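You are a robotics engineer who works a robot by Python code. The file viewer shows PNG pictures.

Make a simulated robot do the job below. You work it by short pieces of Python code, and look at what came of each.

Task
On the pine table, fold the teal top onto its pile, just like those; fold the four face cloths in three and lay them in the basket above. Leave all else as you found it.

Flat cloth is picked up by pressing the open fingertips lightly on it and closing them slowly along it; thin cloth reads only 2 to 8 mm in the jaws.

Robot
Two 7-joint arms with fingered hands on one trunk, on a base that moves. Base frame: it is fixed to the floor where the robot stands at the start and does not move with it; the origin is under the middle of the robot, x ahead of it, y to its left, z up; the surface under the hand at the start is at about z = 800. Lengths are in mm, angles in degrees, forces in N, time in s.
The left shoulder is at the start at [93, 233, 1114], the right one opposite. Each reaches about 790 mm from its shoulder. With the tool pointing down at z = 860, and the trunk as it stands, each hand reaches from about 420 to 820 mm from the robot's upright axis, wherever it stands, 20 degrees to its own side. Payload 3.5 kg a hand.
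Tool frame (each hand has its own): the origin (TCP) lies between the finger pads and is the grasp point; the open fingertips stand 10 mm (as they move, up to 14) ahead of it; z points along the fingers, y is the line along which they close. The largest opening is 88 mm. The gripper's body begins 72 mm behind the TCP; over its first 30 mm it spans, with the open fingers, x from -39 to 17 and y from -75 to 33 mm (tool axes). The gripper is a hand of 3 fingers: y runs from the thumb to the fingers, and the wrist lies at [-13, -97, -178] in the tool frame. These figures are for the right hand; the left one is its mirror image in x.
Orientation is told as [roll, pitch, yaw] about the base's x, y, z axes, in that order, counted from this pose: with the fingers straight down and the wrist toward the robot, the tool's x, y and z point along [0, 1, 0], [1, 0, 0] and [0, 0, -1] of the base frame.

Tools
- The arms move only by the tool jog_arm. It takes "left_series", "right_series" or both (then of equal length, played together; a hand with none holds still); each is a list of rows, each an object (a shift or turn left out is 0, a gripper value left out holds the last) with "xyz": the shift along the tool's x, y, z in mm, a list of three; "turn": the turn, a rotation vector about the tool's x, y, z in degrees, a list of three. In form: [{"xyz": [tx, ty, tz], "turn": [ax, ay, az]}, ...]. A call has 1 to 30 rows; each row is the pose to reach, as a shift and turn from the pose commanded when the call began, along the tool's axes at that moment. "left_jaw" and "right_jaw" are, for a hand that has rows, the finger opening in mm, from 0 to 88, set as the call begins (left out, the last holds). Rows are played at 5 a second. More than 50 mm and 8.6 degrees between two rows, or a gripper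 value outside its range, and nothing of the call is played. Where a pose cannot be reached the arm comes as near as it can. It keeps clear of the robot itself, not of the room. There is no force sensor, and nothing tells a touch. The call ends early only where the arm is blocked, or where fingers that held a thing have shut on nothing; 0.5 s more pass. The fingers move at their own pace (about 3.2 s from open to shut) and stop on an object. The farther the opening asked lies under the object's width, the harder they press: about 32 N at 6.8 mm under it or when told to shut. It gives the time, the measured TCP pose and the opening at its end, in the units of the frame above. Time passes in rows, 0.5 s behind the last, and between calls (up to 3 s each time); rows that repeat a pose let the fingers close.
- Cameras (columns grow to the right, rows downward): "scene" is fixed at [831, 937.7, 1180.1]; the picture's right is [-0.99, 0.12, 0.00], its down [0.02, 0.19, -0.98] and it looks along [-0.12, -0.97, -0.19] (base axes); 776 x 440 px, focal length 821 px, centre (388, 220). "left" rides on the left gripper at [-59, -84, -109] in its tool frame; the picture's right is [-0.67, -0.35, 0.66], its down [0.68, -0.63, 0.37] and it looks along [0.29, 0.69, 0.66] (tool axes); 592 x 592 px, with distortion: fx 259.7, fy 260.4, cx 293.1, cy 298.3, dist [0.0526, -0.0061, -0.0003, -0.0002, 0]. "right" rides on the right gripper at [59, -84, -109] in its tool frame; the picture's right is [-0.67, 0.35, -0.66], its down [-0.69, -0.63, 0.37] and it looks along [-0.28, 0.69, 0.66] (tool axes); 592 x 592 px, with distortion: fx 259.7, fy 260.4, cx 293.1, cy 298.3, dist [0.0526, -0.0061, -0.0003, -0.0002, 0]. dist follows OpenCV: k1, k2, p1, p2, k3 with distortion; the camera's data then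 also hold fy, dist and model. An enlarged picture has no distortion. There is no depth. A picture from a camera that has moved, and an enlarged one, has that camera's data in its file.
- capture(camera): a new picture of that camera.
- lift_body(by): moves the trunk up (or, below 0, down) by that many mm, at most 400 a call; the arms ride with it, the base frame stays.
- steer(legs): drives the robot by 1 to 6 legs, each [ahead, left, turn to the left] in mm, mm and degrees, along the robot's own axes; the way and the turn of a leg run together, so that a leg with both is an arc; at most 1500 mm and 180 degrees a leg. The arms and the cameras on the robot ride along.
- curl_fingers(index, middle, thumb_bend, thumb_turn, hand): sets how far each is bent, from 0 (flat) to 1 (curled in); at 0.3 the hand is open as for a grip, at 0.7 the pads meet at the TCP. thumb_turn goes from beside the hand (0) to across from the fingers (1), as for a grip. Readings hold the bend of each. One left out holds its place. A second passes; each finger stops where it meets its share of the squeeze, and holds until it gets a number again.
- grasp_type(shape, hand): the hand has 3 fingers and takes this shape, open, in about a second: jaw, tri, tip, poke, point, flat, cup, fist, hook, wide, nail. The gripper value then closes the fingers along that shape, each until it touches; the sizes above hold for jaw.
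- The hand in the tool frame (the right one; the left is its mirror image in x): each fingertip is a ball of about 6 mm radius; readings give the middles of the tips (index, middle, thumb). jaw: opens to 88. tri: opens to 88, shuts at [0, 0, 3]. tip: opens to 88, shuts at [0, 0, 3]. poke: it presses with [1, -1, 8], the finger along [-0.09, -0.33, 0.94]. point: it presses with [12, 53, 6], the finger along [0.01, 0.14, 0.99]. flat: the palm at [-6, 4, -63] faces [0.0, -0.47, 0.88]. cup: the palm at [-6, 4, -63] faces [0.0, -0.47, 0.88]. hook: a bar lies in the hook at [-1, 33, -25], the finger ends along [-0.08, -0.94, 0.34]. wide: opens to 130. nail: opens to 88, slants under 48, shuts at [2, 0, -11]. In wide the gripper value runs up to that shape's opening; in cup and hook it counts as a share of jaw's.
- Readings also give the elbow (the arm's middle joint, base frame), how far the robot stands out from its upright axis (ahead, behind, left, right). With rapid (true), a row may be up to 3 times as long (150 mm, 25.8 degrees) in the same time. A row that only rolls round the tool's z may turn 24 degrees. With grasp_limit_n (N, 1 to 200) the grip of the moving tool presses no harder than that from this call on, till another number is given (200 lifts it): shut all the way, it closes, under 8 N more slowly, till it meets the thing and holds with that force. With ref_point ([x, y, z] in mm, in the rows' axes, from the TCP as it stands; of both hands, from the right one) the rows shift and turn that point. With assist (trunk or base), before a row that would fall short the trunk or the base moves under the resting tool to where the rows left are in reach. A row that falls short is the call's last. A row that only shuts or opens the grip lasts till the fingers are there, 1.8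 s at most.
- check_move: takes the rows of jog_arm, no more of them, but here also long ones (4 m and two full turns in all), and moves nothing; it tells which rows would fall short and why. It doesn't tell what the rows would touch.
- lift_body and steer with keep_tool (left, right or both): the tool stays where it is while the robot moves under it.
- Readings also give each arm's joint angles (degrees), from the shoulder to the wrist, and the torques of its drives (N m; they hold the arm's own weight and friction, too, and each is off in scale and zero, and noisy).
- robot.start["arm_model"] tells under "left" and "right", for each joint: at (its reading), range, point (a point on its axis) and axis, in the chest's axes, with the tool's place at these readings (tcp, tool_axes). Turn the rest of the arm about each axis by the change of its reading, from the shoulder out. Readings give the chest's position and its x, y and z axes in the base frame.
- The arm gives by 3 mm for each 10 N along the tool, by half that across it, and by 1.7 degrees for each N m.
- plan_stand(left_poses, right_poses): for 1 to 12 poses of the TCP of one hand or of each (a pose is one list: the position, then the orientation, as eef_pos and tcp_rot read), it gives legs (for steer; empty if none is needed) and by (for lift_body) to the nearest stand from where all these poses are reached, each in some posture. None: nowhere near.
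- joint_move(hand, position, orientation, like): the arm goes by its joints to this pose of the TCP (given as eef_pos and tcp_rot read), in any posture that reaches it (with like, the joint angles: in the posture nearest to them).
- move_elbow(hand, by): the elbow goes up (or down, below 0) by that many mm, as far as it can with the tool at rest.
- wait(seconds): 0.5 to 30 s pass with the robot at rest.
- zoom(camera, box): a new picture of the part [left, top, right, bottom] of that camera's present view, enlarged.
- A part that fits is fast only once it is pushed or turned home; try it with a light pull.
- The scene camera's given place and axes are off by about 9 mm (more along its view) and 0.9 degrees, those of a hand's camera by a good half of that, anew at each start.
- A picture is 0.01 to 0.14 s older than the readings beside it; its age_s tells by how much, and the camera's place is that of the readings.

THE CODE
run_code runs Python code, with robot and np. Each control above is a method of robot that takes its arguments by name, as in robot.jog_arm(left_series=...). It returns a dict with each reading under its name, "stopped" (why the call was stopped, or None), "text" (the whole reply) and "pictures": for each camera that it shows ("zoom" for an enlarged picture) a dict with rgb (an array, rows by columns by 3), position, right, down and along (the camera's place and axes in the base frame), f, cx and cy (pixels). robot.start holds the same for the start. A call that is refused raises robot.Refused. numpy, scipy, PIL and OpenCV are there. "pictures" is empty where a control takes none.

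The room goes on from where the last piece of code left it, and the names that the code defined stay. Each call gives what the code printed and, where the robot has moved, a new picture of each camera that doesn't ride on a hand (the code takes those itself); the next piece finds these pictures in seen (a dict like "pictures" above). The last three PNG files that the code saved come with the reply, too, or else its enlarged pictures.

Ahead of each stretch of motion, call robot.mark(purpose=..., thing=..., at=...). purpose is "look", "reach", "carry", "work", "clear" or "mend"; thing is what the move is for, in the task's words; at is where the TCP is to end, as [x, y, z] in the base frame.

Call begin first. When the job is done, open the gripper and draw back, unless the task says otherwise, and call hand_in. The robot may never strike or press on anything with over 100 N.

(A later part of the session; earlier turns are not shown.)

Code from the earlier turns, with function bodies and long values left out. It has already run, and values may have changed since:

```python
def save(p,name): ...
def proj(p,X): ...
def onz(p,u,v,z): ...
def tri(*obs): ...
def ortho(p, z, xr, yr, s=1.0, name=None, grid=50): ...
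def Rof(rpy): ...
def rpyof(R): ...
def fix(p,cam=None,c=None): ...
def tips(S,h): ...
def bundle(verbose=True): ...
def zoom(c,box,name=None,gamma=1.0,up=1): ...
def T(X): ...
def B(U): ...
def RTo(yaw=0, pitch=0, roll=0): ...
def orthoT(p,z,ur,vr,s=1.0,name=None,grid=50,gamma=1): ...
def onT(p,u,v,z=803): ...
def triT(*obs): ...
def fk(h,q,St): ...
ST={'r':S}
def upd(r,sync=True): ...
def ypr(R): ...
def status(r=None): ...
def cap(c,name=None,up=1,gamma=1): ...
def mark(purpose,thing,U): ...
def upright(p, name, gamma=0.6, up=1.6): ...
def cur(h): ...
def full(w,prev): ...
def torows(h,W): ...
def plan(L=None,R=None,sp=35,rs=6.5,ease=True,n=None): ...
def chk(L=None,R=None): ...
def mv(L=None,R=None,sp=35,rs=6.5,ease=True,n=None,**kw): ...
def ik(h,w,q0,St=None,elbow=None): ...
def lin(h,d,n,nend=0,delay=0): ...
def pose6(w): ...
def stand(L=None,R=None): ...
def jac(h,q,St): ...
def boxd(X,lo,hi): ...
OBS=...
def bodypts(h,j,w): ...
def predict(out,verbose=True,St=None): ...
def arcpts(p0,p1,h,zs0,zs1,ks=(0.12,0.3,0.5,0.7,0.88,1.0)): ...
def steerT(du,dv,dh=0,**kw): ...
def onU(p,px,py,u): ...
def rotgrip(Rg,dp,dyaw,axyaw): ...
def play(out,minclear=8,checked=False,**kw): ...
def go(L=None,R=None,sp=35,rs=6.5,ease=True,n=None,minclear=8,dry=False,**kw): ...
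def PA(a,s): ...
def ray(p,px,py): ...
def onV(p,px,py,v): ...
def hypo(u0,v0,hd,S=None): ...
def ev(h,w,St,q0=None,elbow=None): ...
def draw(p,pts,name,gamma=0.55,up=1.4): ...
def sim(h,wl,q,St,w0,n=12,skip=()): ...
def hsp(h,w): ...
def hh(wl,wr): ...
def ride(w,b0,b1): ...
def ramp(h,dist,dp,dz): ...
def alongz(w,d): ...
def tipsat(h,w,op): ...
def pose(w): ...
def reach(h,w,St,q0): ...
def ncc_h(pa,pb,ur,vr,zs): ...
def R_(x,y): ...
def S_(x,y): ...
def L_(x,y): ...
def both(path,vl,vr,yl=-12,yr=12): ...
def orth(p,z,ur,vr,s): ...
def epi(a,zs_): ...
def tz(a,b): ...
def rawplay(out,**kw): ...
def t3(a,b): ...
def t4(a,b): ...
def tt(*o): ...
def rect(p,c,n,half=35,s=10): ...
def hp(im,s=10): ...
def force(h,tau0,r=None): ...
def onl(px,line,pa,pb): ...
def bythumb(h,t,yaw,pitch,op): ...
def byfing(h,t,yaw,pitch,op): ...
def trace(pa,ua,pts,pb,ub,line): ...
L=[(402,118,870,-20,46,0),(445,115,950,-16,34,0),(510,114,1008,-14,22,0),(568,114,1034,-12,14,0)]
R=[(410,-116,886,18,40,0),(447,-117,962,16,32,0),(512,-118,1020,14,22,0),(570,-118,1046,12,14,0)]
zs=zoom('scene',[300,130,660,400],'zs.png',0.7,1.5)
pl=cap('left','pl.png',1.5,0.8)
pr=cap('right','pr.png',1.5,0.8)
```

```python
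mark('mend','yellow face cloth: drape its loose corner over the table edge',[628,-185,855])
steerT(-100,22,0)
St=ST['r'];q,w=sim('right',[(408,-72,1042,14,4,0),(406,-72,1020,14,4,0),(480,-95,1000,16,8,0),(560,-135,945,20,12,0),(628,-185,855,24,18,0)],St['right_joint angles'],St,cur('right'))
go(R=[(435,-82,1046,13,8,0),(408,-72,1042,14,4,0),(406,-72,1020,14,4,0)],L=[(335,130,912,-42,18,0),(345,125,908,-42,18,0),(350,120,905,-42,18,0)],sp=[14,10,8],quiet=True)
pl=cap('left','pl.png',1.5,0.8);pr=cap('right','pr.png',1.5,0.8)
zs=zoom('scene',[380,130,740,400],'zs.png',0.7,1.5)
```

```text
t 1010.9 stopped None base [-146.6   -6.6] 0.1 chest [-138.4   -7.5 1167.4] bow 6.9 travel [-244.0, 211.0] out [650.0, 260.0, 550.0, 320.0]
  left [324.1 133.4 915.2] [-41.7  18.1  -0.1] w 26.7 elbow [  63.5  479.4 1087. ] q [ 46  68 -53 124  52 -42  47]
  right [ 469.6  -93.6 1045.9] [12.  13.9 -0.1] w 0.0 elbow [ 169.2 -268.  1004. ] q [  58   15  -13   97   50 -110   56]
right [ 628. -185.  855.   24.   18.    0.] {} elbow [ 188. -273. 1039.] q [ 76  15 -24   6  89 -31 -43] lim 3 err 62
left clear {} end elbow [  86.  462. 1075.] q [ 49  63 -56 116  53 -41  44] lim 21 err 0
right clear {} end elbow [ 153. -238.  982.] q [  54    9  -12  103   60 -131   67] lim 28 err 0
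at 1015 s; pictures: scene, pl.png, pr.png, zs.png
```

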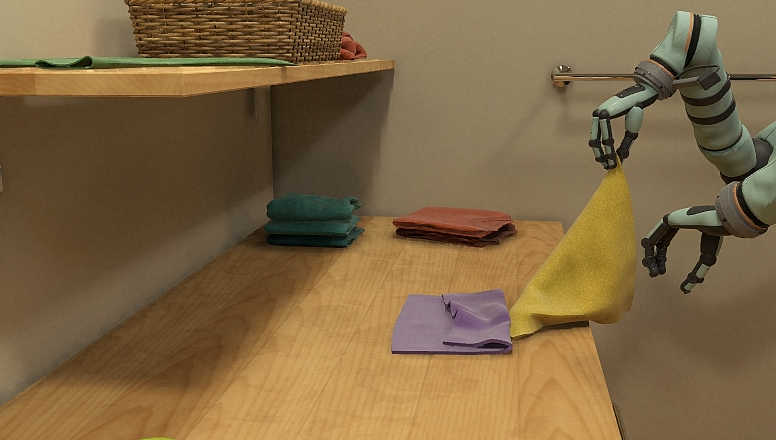

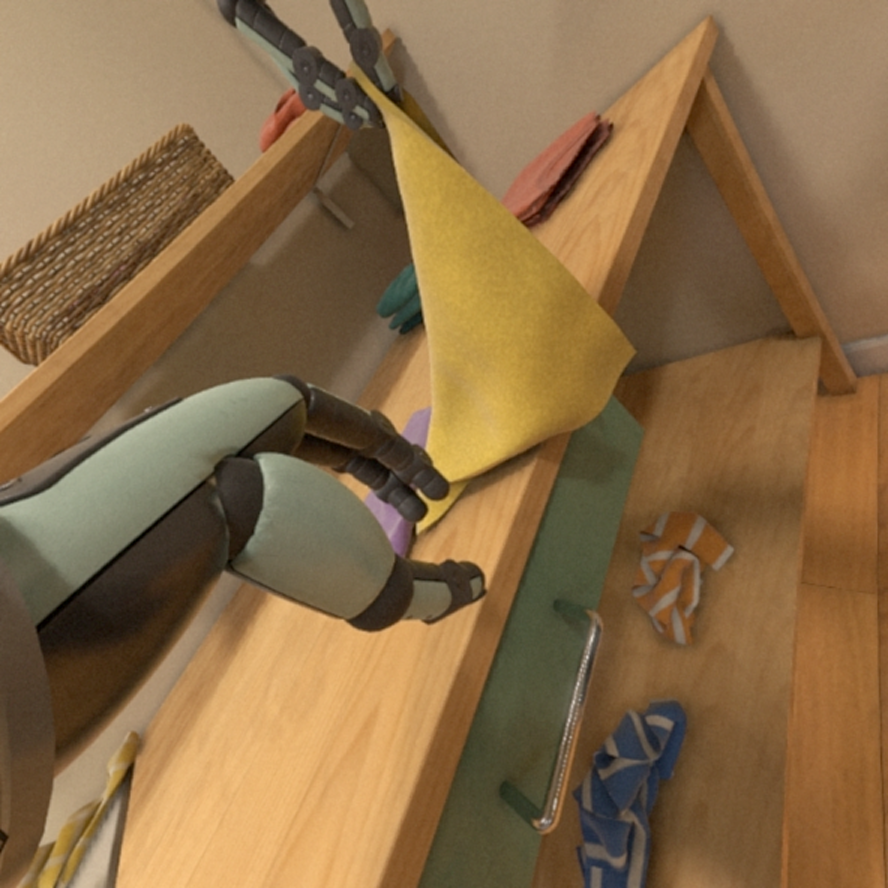

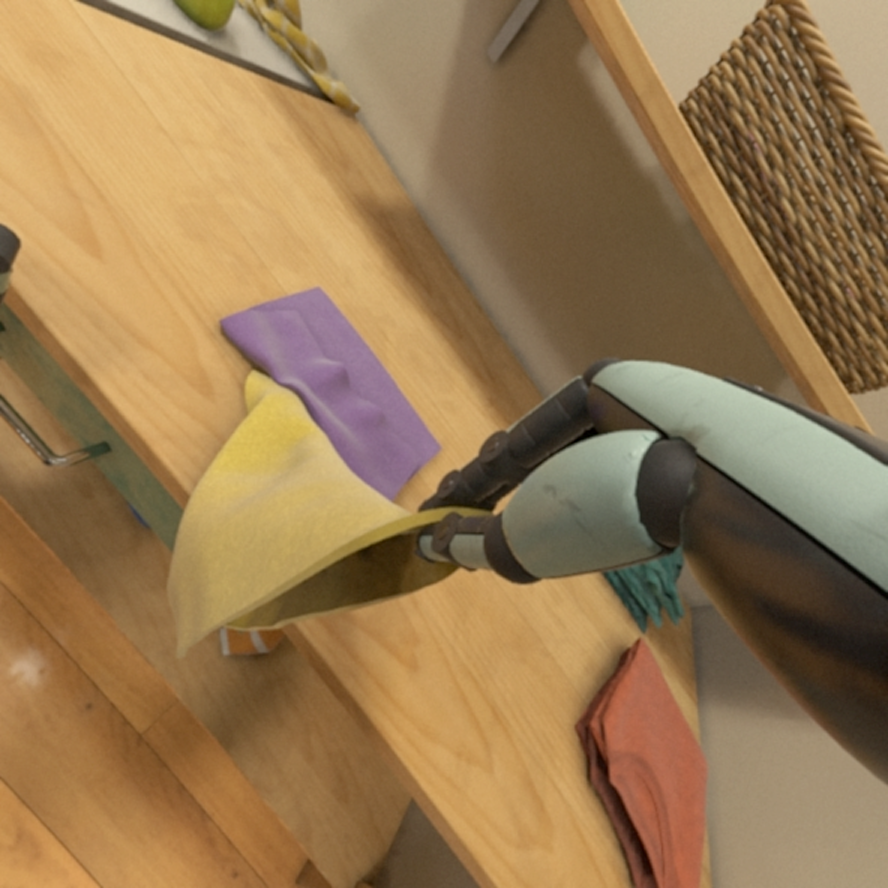

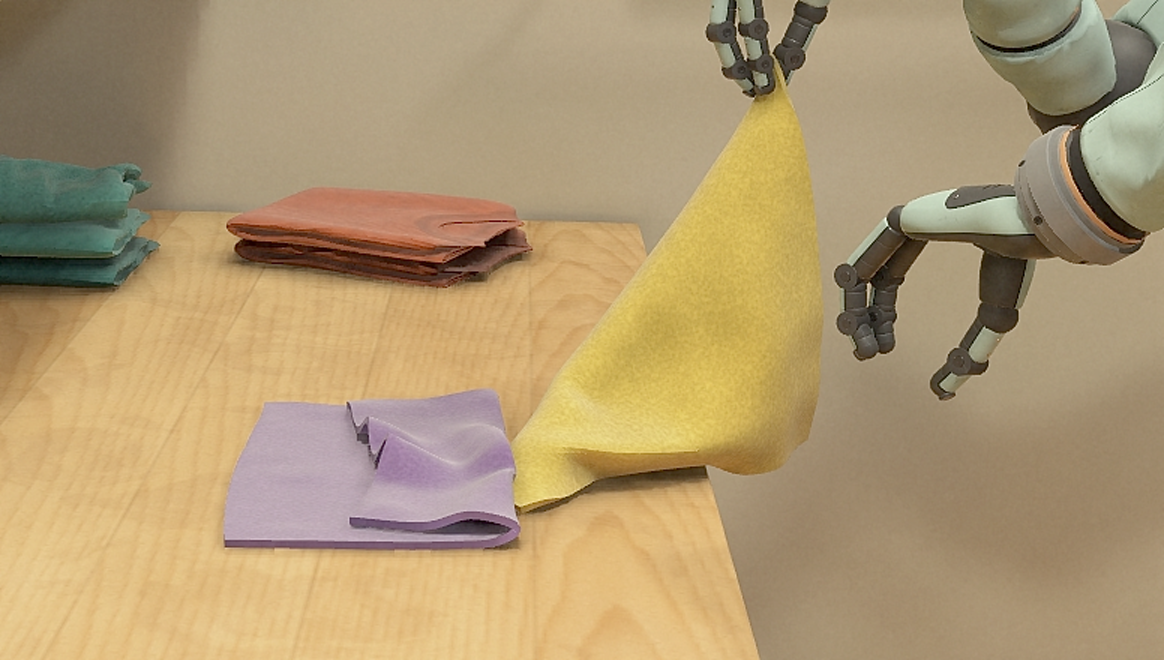

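```python
import inspect, linecache
status()
pl=cap('left','pl.png',1.5); pr=cap('right','pr.png',1.5); ps=cap('scene','ps.png',1.5)
```

```text
t 1014.2 stopped None base [-146.4   -6.7] 0.1 chest [-137.3   -7.8 1167.2] bow 7.0 travel [-244.0, 211.0] out [590.0, 260.0, 540.0, 320.0]
  left [350.2 119.8 904.5] [-41.7  18.1  -0.1] w 26.7 elbow [  83.8  462.1 1075. ] q [ 49  63 -55 117  52 -42  45]
  right [ 406.1  -72.9 1020. ] [13.8  4.   0. ] w 0.0 elbow [ 162.9 -267.7  994. ] q [  56   15  -18  104   66 -129   73]
at 1015 s; pictures: pl.png, pr.png, ps.png
```

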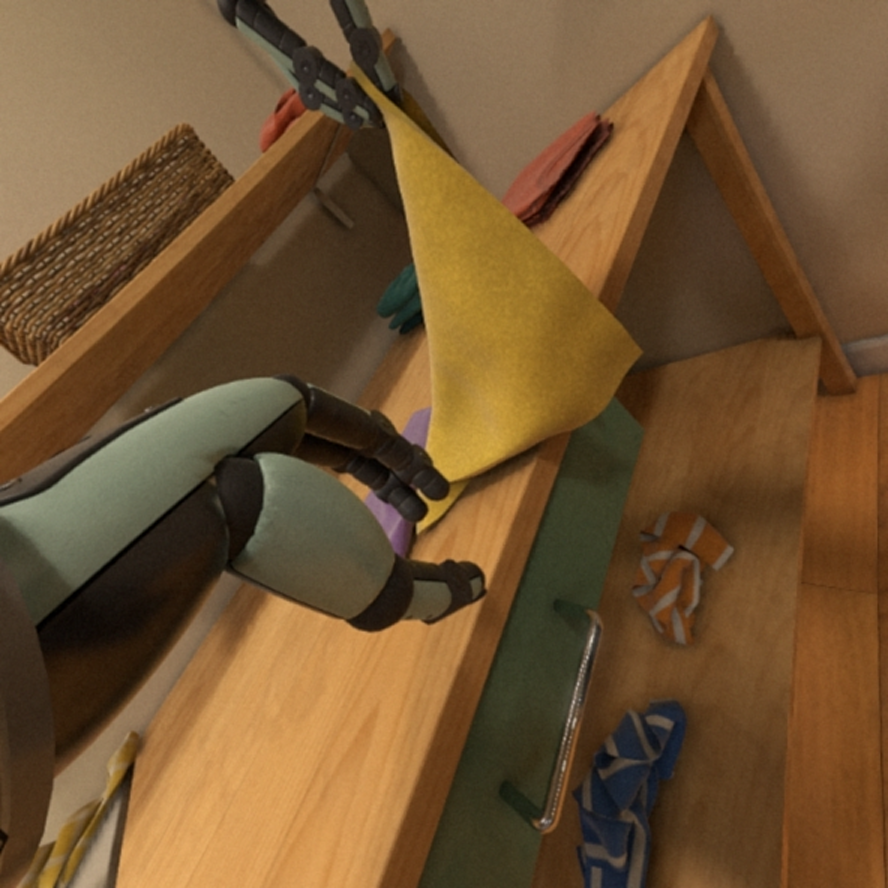

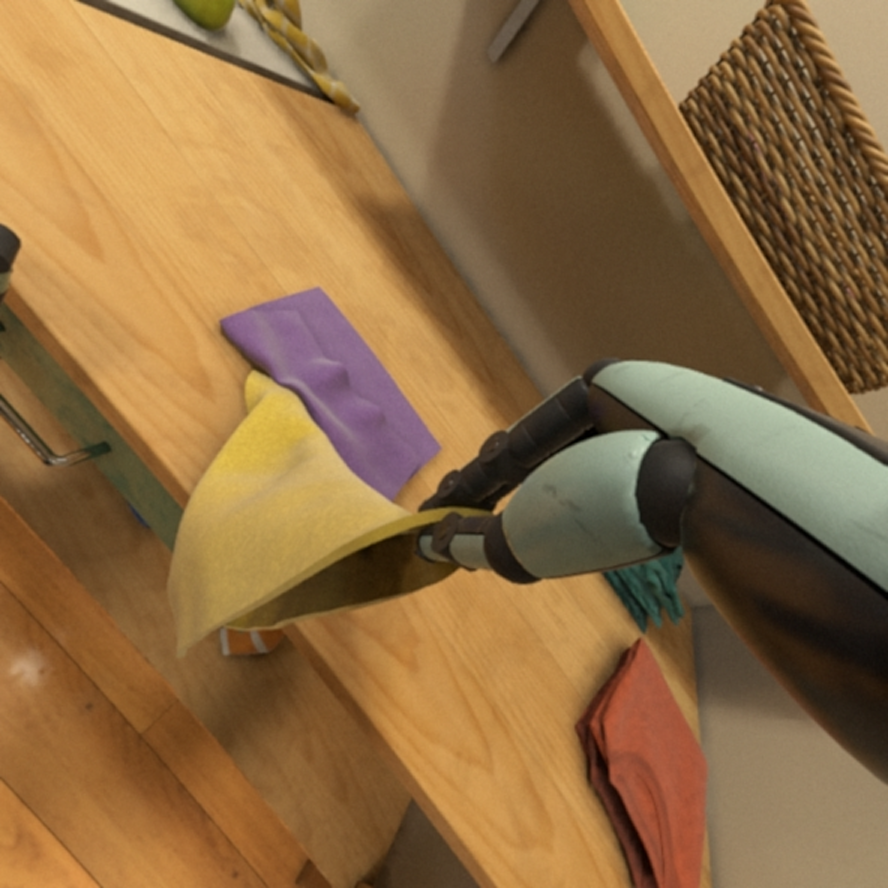

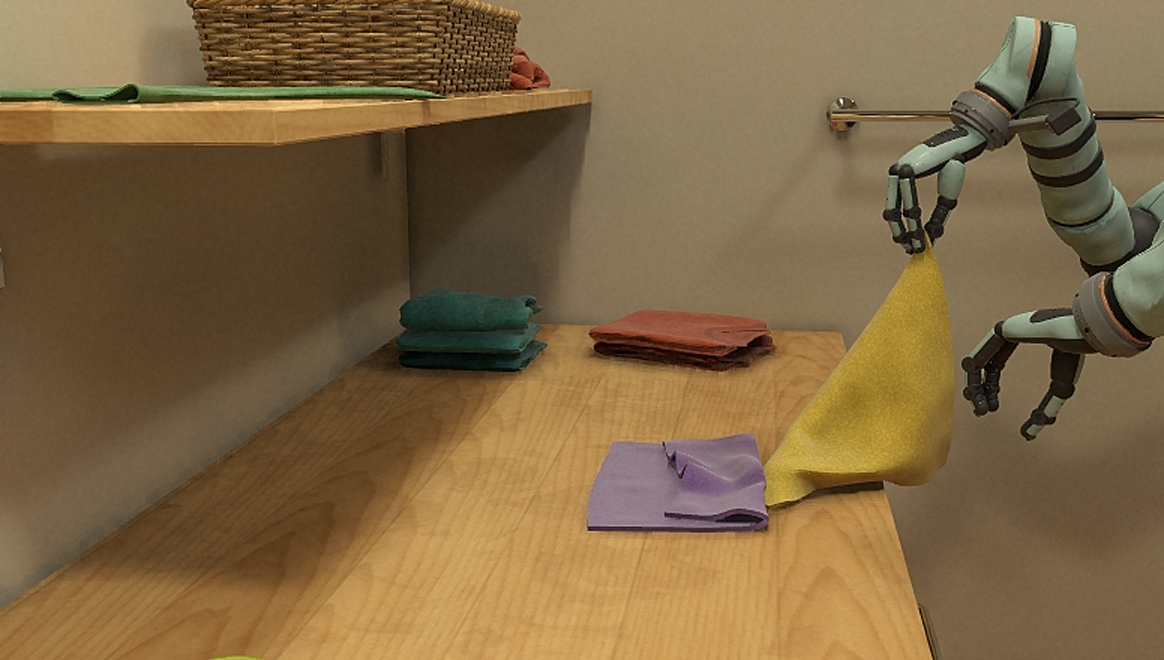

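```python
print(tt((pl,641,352),(pr,179,657)))
z1=zoom('left',[330,160,490,320],'z1.png',0.8)
z2=zoom('right',[90,320,250,480],'z2.png',0.8)
z3=zoom('scene',[520,220,700,340],'z3.png',0.8)
for z in (z1,z2,z3): print(z['rgb'].shape)
```

```text
(array([369.9, -70.6, 799.2]), array([0.7, 0.7]))
(592, 592, 3)
(592, 592, 3)
(440, 776, 3)
at 1015 s; pictures: z1.png, z2.png, z3.png
```

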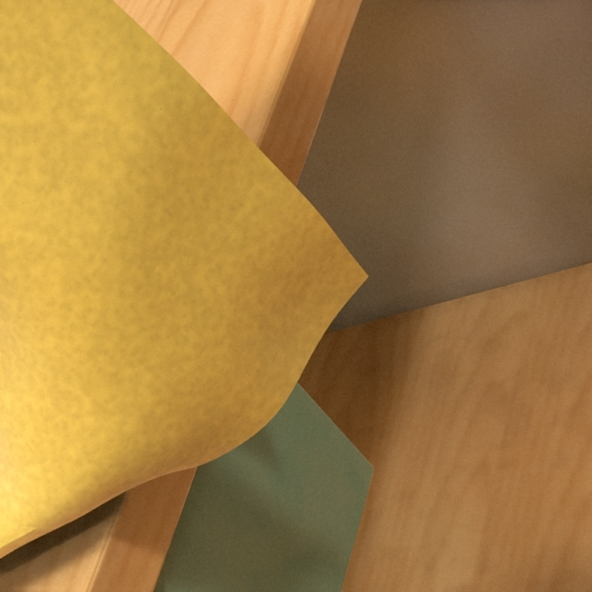

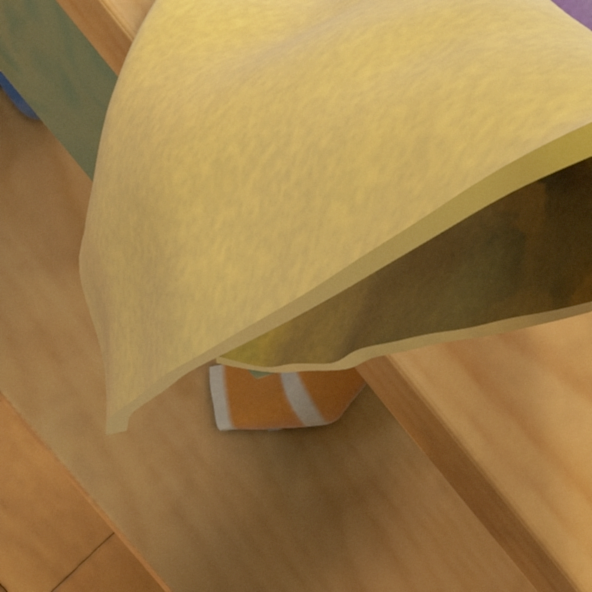

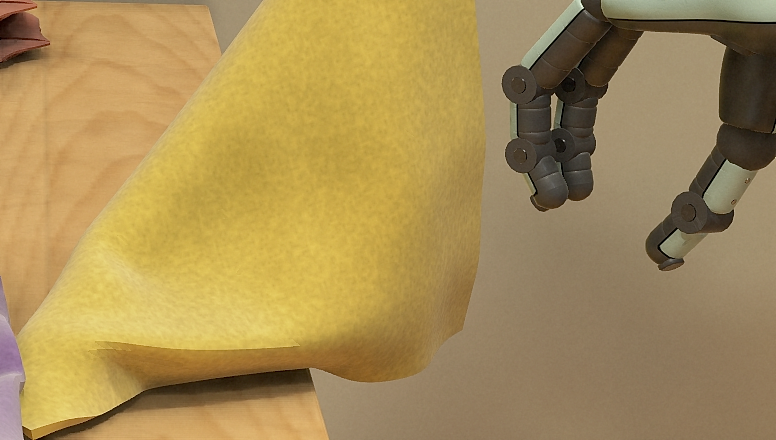

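```python
S=ST['r']
print(OBS.keys())
for (u0,v0) in [(-100,-45),(-60,-45),(-25,-45)]:
    print('--- base',u0,v0)
    St=hypo(u0,v0,0,S)
    q,w=sim('left',[cur('left')],S['left_joint angles'],St,cur('left')+np.array([u0+146,v0+7,0,0,0,0]))
    q,w=sim('left',[(370,-60,840,-10,45,0),(385,-95,808,-5,52,0),(418,-100,805,-5,52,0)],q,St,w)
    q,w=sim('left',[(430,-40,900,-10,35,0),(500,60,1000,-12,15,0),(535,95,1040,-12,10,0)],q,St,w)
    q,w=sim('left',[(600,95,1000,-12,5,0),(645,95,960,-12,0,0),(520,95,905,-12,10,0),(615,95,850,-12,-15,0)],q,St,w)
    q,w=sim('right',[cur('right')],S['right_joint angles'],St,cur('right')+np.array([u0+146,v0+7,0,0,0,0]))
    q,w=sim('right',[(500,-160,980,14,0,0),(560,-190,920,14,-5,0)],q,St,w)
    q,w=sim('right',[(535,-135,1040,12,10,0)],q,St,w)
    q,w=sim('right',[(600,-135,1000,12,5,0),(645,-135,960,12,0,0),(520,-135,905,12,10,0),(615,-135,850,12,-15,0)],q,St,w)
```

```text
dict_keys(['wall', 'rail', 'shelf', 'back', 'table', 'rust', 'rust2', 'teal', 'bfront', 'bback', 'bleft', 'bright', 'white', 'cups'])
--- base -100 -45
left [350. 120. 905. -42.  18.   0.] {} elbow [  86.  459. 1094.] q [ 41  73 -52 126  49 -37  45] lim 17 err 0
left [ 418. -100.  805.   -5.   52.    0.] {'table': 64} elbow [ 50. 158. 880.] q [ 24  -1 -49  76 -64 -58 108] lim 16 err 0
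left [ 535.   95. 1040.  -12.   10.    0.] {'table': 70} elbow [ 216.  212. 1006.] q [  58   13   -2   90   51 -111   45] lim 22 err 0
left [615.  95. 850. -12. -15.   0.] {'table': 83} elbow [ 259.  116. 1155.] q [ 73  16 -28  33  56 -81  31] lim -70 err 44
right [ 406.  -72. 1020.   14.    4.    0.] {} elbow [ 198. -275.  980.] q [  54    9  -22  111   67 -140   84] lim 23 err 0
right [ 560. -190.  920.   14.   -5.    0.] {} elbow [ 227. -324. 1028.] q [ 62  20 -17  64  58 -95  39] lim 26 err 0
right [ 535. -135. 1040.   12.   10.    0.] {} elbow [ 230. -316. 1030.] q [  62   19  -16   88   55 -106   56] lim 41 err 0
right [ 615. -135.  850.   12.  -15.    0.] {'table': 83} elbow [ 209.  -95. 1169.] q [ 93   9 -40   3  71 -68  23] lim 1 err 201
--- base -60 -45
left [350. 120. 905. -42.  18.   0.] {} elbow [ 101.  469. 1094.] q [ 34  76 -49 134  43 -39  51] lim 9 err 0
left [ 418. -100.  805.   -5.   52.    0.] {'table': 64} elbow [ 64. 169. 871.] q [ 19   1 -53  83 -63 -62 107] lim 9 err 0
left [ 535.   95. 1040.  -12.   10.    0.] {'table': 70} elbow [237. 190. 979.] q [  54    7    2  101   51 -122   47] lim 24 err 0
left [615.  95. 850. -12. -15.   0.] {'table': 83} elbow [ 289.  168. 1074.] q [ 74  10  -6  26  43 -81  23] lim 24 err 0
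right [ 406.  -72. 1020.   14.    4.    0.] {} elbow [ 221. -262.  961.] q [  50    5  -22  119   75 -155   95] lim 9 err 0
right [ 560. -190.  920.   14.   -5.    0.] {} elbow [ 245. -337.  997.] q [  54   21  -16   79   59 -104   46] lim 12 err 0
right [ 535. -135. 1040.   12.   10.    0.] {} elbow [ 256. -318. 1007.] q [  58   18  -15   99   57 -116   63] lim 40 err 0
right [ 615. -135.  850.   12.  -15.    0.] {'table': 83} elbow [ 296. -213. 1117.] q [ 81   6 -23  13  53 -71  25] lim 11 err 1
--- base -25 -45
left [350. 120. 905. -42.  18.   0.] {} elbow [ 114.  477. 1094.] q [ 27  78 -46 141  37 -41  56] lim 3 err 0
left [ 418. -100.  805.   -5.   52.    0.] {'table': 64} elbow [ 74. 176. 865.] q [ 14   2 -56  88 -65 -64 106] lim 3 err 0
left [ 535.   95. 1040.  -12.   10.    0.] {'table': 70} elbow [253. 156. 961.] q [  51   -1    7  110   50 -132   46] lim 20 err 0
left [615.  95. 850. -12. -15.   0.] {'table': 83} elbow [ 293.  178. 1008.] q [ 61   7  -1  52  41 -98  31] lim 22 err 0
right [ 406.  -72. 1020.   14.    4.    0.] {} elbow [ 258. -278.  962.] q [  50    9  -27  126   96 -174  120] lim -9 err 0
right [ 560. -190.  920.   14.   -5.    0.] {} elbow [ 260. -341.  972.] q [  49   20  -14   90   61 -112   51] lim -10 err 0
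right [ 535. -135. 1040.   12.   10.    0.] {} elbow [ 277. -311.  987.] q [  54   15  -14  108   60 -125   67] lim 36 err 0
right [ 615. -135.  850.   12.  -15.    0.] {'table': 83} elbow [ 307. -270. 1031.] q [ 65  11 -21  48  53 -92  42] lim 34 err 0
at 1015 s; pictures: none, as the robot has not moved
```

```python
R=[(425,-105,1003,18,3,0),(465,-140,980,22,2,0),(505,-165,950,25,2,0),(528,-176,925,26,2,0)]
o=go(R=R,sp=14,dry=True)
mark('work','yellow face cloth',[528,-176,925])
go(R=R,sp=14)
pl=cap('left','pl.png',1.5); pr=cap('right','pr.png',1.5); zs=zoom('scene',[370,160,700,380],'zs.png',1,1.5)
```

```text
right clear {} end elbow [ 174. -304. 1021.] q [ 59  23 -12  64  62 -86  17] lim 37 err 0
right clear {} end elbow [ 174. -304. 1021.] q [ 59  23 -12  64  62 -86  17] lim 37 err 0
t 1018.2 stopped None base [-146.4   -6.7] 0.1 chest [-136.8   -8.2 1167.2] bow 7.0 travel [-244.0, 211.0] out [710.0, 260.0, 540.0, 370.0]
  left [350.3 119.5 904.6] [-41.7  18.1  -0.1] w 26.7 elbow [  83.8  462.1 1075. ] q [ 49  63 -55 118  52 -42  45]
  right [ 528.  -177.8  925.4] [26.   2.1  0. ] w 0.0 elbow [ 172.  -308.7 1020. ] q [ 58  23 -12  66  62 -86  18]
at 1018 s; pictures: scene, pl.png, pr.png, zs.png
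```

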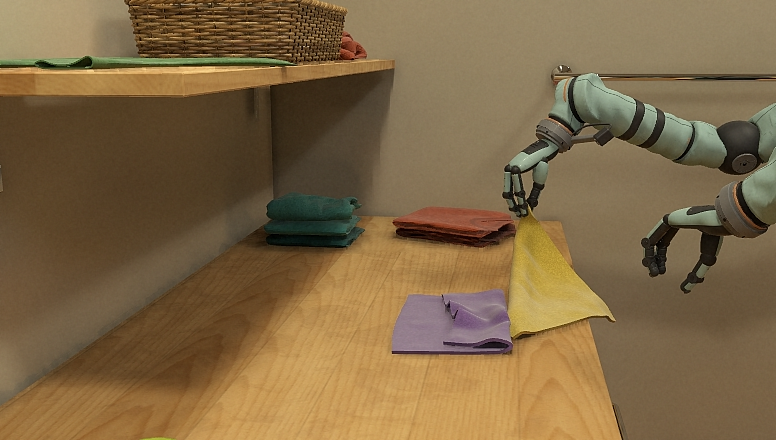

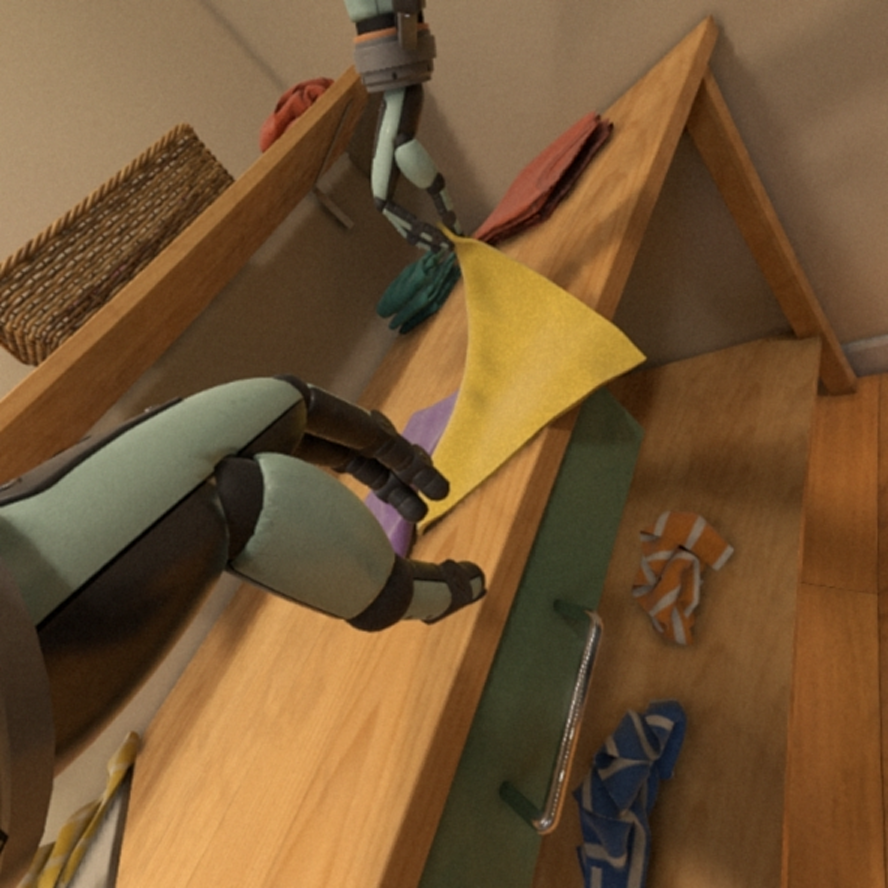

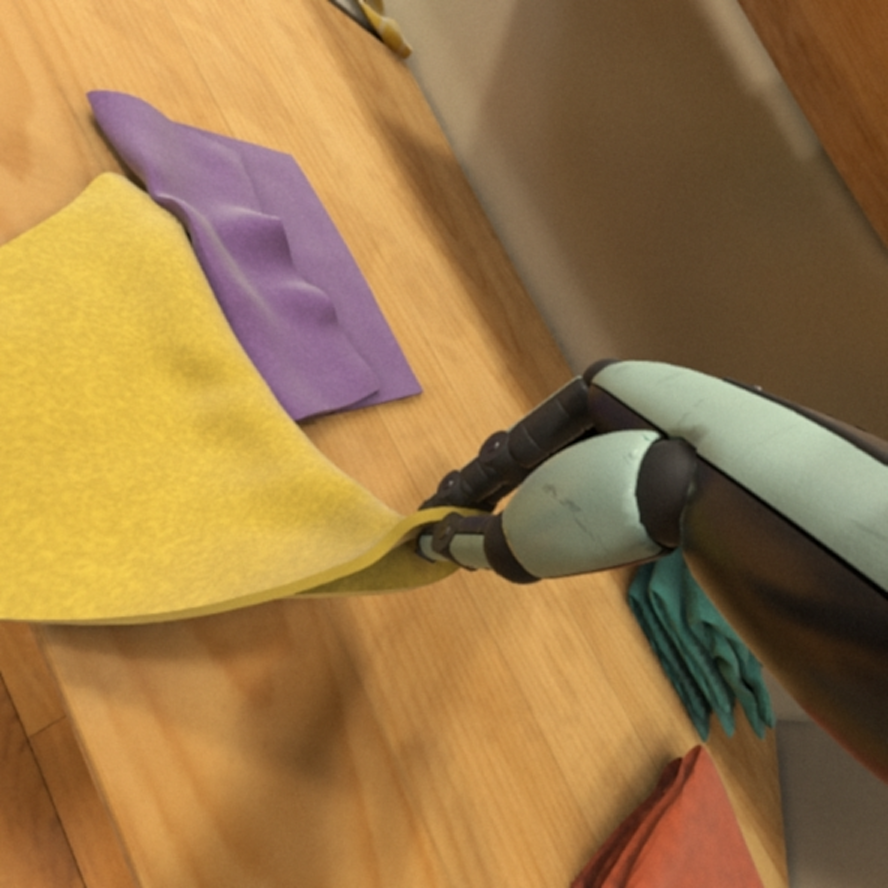

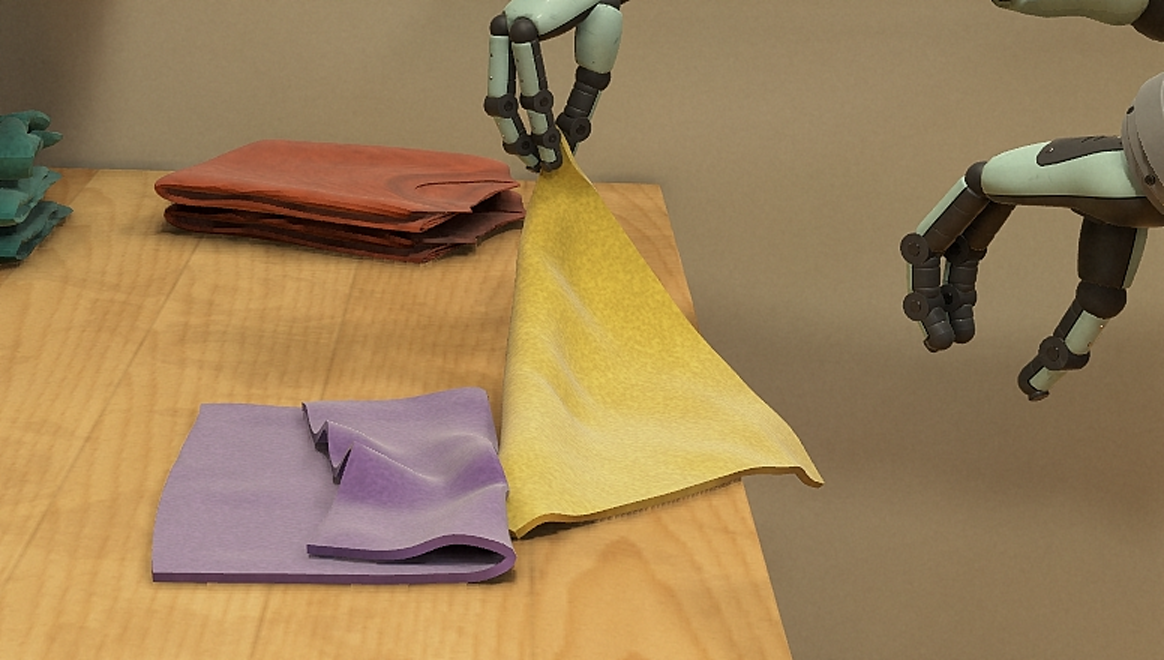

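```python
print(tt((pl,646,358),(zs,823,484)))
z1=zoom('left',[340,170,480,310],'z1.png',0.7)
z3=zoom('scene',[520,260,660,360],'z3.png',0.7,1.5)
print(onT(pl,646/1.5,358/1.5,790),onT(pl,646/1.5,358/1.5,800))
print('Y3',tt((pr,103,174),(zs,513,532)))
print('purple corners', onT(pr,88/1.5,93/1.5,810), onT(pr,293/1.5,155/1.5,805),onT(pr,422/1.5,393/1.5,805),onT(pr,298/1.5,420/1.5,810),onT(pr,379/1.5,390/1.5,811))
```

```text
(array([385.1, -92.1, 774.7]), array([0.7, 0.7]))
[372.4 -73.6 790. ] [364.7 -62.1 800. ]
Y3 (array([536.3,  88.7, 803.5]), array([5.4, 5.4]))
purple corners [541.9 139.9 810. ] [693.1 160.8 805. ] [700.5 -87.2 805. ] [567.3 -87.5 810. ] [645.8 -78.5 811. ]
at 1018 s; pictures: z1.png, z3.png
```

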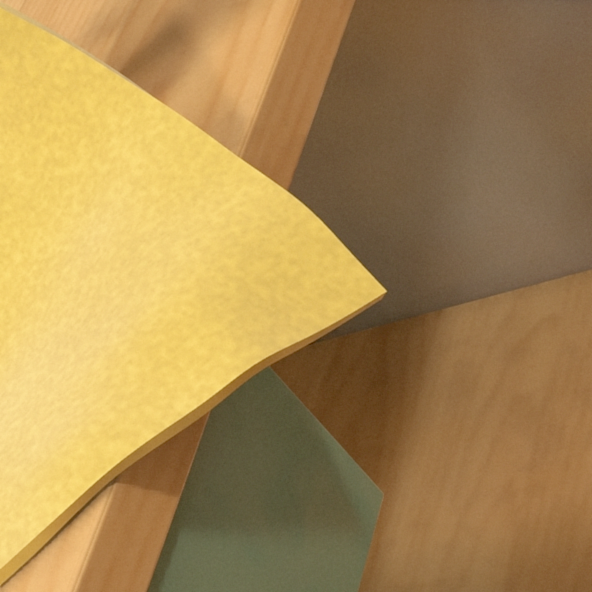

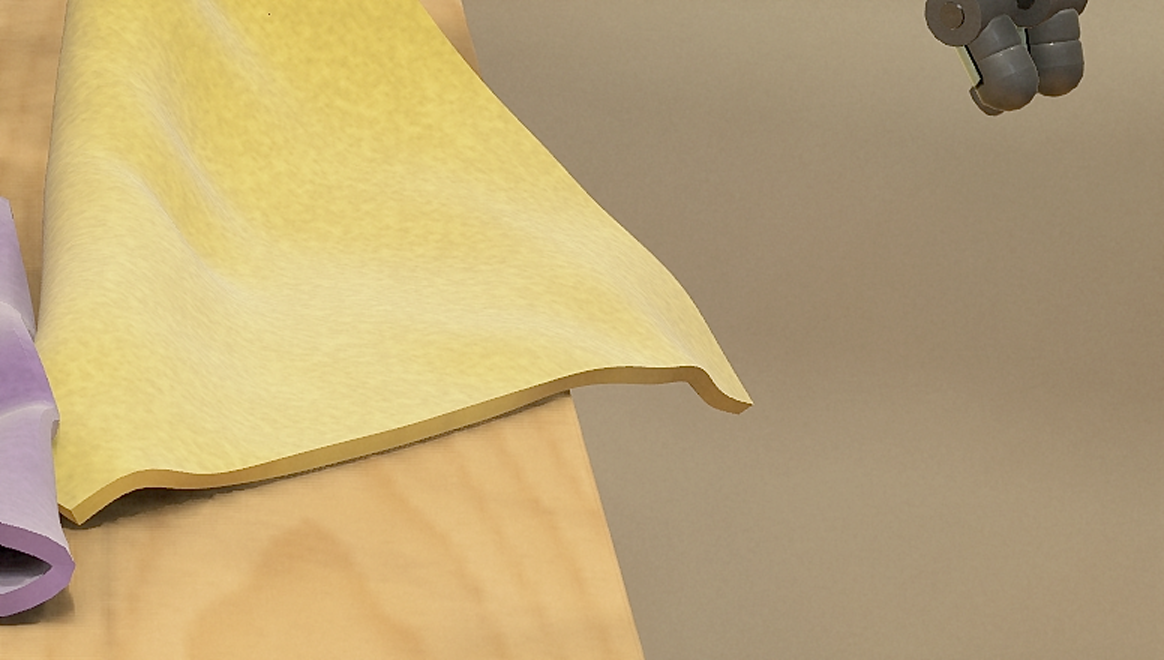

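```python
mark('work','yellow face cloth',[563,-195,925])
r=steerT(35,-17)
pl=cap('left','pl.png',1.5); pr=cap('right','pr.png',1.5); zs=zoom('scene',[480,230,660,360],'zs.png',0.8,1.5)
```

```text
t 1019.8 stopped None base [-114.7  -27.4] 0.1 chest [-100.2  -25.6 1167.1] bow 7.1 travel [-244.0, 211.0] out [710.0, 250.0, 540.0, 370.0]
  left [386.4 102.3 903.9] [-41.7  18.   -0.1] w 26.7 elbow [ 118.3  445.6 1075. ] q [ 49  63 -55 118  52 -42  45]
  right [ 564.2 -194.7  923.9] [26.   2.   0.1] w 0.0 elbow [ 206.8 -326.2 1019. ] q [ 58  23 -12  66  62 -86  18]
at 1020 s; pictures: scene, pl.png, pr.png, zs.png
```

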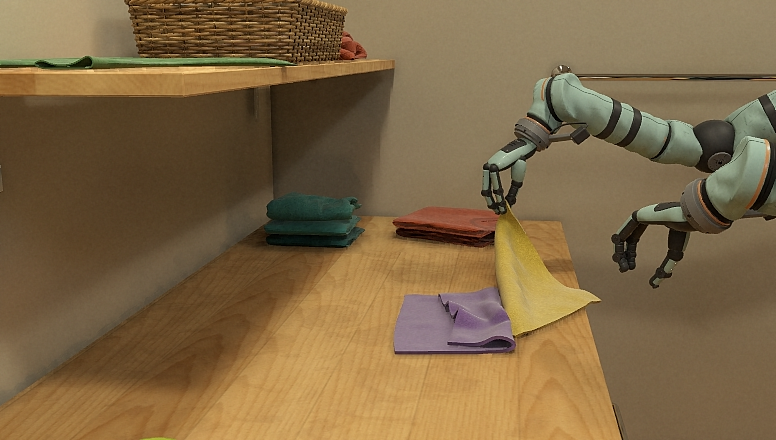

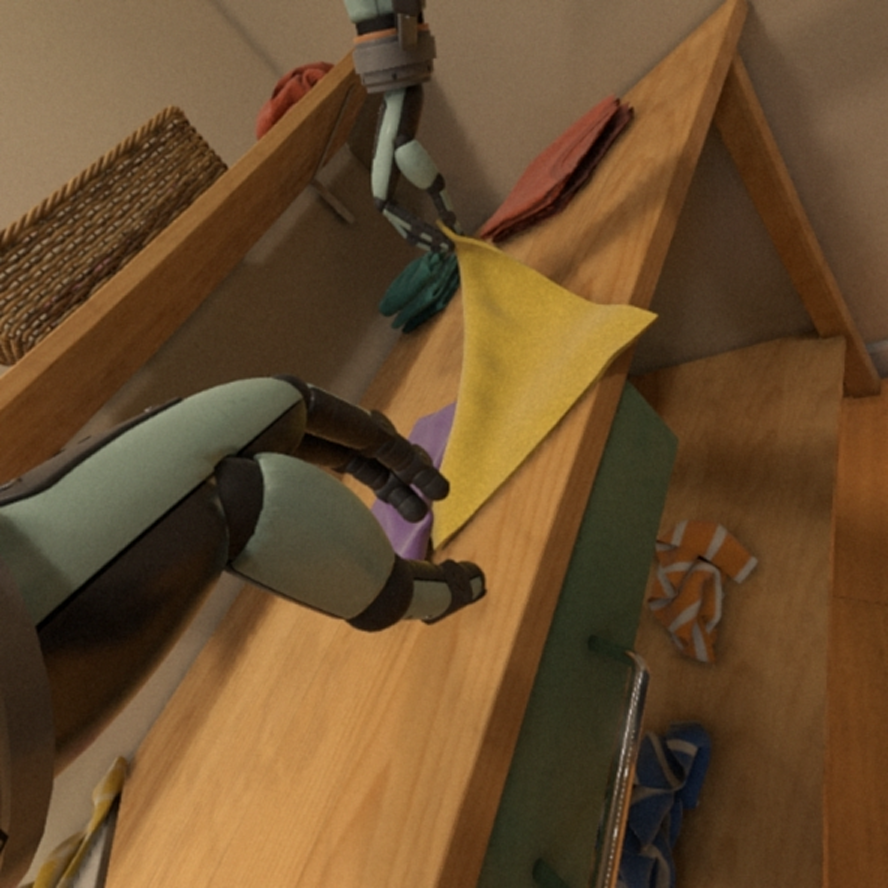

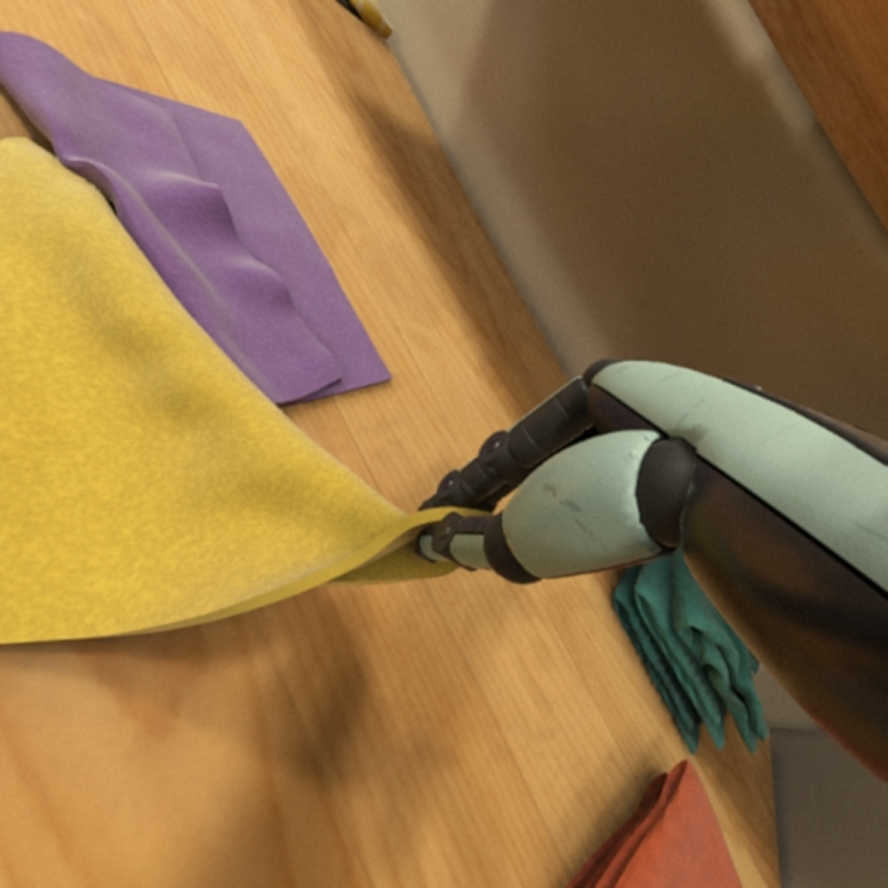

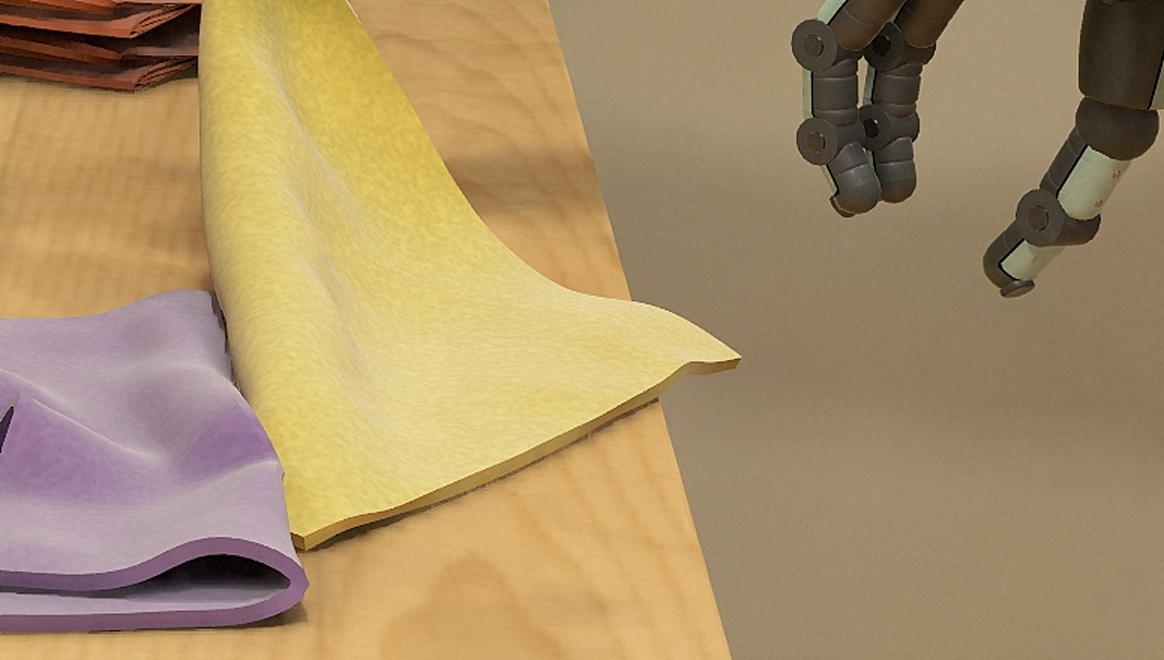

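```python
Y4,e=tt((pl,657,316),(zs,741,359));print(Y4,e)
print('edge pts',onT(pl,648/1.5,308/1.5,800),onT(pl,612/1.5,372/1.5,800))
print('hem Y1 side',onT(pl,630/1.5,305/1.5,807),onT(pl,598/1.5,304/1.5,812))
print('hem V side',onT(pl,630/1.5,345/1.5,807),onT(pl,600/1.5,378/1.5,807))
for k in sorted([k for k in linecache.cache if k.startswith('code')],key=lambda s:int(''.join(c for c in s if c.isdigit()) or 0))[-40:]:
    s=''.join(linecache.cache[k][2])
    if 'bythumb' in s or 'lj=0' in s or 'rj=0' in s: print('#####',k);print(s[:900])
```

```text
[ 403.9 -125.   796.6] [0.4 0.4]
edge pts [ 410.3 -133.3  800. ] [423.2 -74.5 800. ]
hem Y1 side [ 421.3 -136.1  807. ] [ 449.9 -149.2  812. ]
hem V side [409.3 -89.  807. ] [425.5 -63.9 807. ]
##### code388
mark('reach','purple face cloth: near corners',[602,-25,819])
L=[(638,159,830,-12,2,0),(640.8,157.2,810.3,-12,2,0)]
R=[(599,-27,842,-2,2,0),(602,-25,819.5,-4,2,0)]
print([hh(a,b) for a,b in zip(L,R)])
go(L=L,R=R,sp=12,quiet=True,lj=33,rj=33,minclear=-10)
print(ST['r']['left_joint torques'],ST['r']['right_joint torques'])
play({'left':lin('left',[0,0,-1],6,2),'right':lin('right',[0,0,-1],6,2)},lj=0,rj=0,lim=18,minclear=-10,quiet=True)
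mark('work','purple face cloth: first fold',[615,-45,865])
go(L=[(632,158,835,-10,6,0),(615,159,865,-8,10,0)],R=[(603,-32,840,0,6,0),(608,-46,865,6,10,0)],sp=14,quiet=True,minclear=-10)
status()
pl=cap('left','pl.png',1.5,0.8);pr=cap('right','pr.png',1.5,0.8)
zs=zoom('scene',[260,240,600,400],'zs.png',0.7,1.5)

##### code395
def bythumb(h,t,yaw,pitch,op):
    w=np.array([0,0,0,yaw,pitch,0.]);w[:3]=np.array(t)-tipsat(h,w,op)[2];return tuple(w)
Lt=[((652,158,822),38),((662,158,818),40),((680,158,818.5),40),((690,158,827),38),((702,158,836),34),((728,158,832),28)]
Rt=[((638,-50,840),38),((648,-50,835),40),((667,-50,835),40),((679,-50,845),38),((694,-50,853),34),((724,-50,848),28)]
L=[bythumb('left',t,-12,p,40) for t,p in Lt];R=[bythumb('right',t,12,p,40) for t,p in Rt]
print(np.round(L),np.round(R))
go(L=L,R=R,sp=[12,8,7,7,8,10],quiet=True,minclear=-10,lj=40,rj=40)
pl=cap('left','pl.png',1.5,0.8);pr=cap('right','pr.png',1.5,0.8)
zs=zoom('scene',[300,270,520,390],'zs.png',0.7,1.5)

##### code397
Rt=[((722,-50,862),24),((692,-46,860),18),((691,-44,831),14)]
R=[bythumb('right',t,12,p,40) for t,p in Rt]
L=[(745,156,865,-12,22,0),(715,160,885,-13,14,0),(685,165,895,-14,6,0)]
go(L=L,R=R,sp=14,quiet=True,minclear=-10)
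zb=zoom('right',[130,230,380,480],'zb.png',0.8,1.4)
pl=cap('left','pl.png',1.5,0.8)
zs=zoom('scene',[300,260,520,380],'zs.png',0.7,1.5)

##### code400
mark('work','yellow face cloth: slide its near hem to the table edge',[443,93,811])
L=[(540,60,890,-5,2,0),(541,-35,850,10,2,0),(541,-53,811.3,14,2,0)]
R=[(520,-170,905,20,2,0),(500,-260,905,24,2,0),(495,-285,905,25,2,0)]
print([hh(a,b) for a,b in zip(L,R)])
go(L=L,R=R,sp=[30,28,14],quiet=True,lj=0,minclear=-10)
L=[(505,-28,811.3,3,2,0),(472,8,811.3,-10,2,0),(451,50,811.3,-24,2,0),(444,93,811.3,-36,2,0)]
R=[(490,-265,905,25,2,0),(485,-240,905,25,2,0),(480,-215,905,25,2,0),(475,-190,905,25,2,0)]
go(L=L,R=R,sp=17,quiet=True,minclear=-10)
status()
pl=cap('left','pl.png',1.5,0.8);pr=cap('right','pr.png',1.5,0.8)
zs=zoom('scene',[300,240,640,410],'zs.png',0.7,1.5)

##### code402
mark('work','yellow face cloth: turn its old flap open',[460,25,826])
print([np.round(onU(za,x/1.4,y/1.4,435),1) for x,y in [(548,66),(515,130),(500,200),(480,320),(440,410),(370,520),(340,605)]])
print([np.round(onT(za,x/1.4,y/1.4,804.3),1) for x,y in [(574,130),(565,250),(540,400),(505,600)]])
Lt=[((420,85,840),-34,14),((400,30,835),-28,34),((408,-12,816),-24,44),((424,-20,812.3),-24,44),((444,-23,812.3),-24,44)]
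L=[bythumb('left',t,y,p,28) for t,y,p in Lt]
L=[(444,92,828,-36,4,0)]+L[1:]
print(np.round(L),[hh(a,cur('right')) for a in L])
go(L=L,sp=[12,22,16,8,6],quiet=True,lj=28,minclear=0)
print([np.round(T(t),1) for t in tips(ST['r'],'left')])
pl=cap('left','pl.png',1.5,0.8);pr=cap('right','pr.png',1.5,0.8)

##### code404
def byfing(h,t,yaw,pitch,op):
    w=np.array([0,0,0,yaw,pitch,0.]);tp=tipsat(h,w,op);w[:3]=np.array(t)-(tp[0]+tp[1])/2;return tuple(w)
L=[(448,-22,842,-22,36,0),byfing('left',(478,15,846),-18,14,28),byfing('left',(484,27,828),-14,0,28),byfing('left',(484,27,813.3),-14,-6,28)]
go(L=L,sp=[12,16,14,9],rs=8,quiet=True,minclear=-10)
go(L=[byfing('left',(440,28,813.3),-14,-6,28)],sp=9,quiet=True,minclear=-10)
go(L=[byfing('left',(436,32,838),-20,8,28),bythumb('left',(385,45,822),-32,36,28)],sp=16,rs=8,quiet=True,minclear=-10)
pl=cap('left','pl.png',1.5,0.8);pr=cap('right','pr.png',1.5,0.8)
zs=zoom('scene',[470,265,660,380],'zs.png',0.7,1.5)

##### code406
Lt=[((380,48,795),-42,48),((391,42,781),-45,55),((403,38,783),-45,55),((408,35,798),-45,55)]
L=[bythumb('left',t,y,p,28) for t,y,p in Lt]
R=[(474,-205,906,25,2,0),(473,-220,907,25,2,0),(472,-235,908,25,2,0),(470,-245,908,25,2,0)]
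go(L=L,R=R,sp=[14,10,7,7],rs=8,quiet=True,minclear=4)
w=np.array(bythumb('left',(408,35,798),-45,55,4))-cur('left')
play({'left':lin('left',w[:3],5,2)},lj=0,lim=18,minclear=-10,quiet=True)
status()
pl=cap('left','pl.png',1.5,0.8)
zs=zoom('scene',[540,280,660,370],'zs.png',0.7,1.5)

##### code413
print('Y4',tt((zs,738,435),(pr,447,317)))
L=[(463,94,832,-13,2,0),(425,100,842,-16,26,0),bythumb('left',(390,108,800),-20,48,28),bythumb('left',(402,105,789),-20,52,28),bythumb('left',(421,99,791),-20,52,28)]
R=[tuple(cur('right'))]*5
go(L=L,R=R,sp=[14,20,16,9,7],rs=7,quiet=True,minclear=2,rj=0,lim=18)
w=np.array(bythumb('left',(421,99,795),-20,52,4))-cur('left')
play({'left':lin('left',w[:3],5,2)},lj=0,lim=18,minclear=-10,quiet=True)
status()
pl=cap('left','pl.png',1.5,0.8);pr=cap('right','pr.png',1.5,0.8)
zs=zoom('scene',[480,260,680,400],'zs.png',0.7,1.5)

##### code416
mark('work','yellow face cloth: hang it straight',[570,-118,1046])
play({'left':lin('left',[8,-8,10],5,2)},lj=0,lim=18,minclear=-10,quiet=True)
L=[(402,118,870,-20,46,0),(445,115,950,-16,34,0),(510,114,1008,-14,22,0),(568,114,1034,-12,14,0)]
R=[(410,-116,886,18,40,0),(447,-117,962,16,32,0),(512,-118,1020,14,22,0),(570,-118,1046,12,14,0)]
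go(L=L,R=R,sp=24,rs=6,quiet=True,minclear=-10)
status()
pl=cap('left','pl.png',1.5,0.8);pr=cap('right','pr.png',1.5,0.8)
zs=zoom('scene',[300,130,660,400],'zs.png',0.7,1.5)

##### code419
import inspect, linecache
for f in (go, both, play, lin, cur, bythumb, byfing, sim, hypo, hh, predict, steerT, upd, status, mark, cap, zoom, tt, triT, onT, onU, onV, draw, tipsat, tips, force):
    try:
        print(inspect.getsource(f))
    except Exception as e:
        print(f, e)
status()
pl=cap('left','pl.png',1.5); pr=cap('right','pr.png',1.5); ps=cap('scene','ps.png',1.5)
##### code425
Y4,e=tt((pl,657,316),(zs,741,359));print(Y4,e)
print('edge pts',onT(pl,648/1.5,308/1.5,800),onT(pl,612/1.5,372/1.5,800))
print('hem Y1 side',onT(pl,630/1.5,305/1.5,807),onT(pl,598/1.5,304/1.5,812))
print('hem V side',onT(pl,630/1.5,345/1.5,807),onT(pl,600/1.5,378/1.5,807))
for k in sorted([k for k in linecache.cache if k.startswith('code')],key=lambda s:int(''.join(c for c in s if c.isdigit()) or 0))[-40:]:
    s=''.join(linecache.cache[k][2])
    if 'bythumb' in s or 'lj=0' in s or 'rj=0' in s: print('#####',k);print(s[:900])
at 1020 s; pictures: none, as the robot has not moved
```

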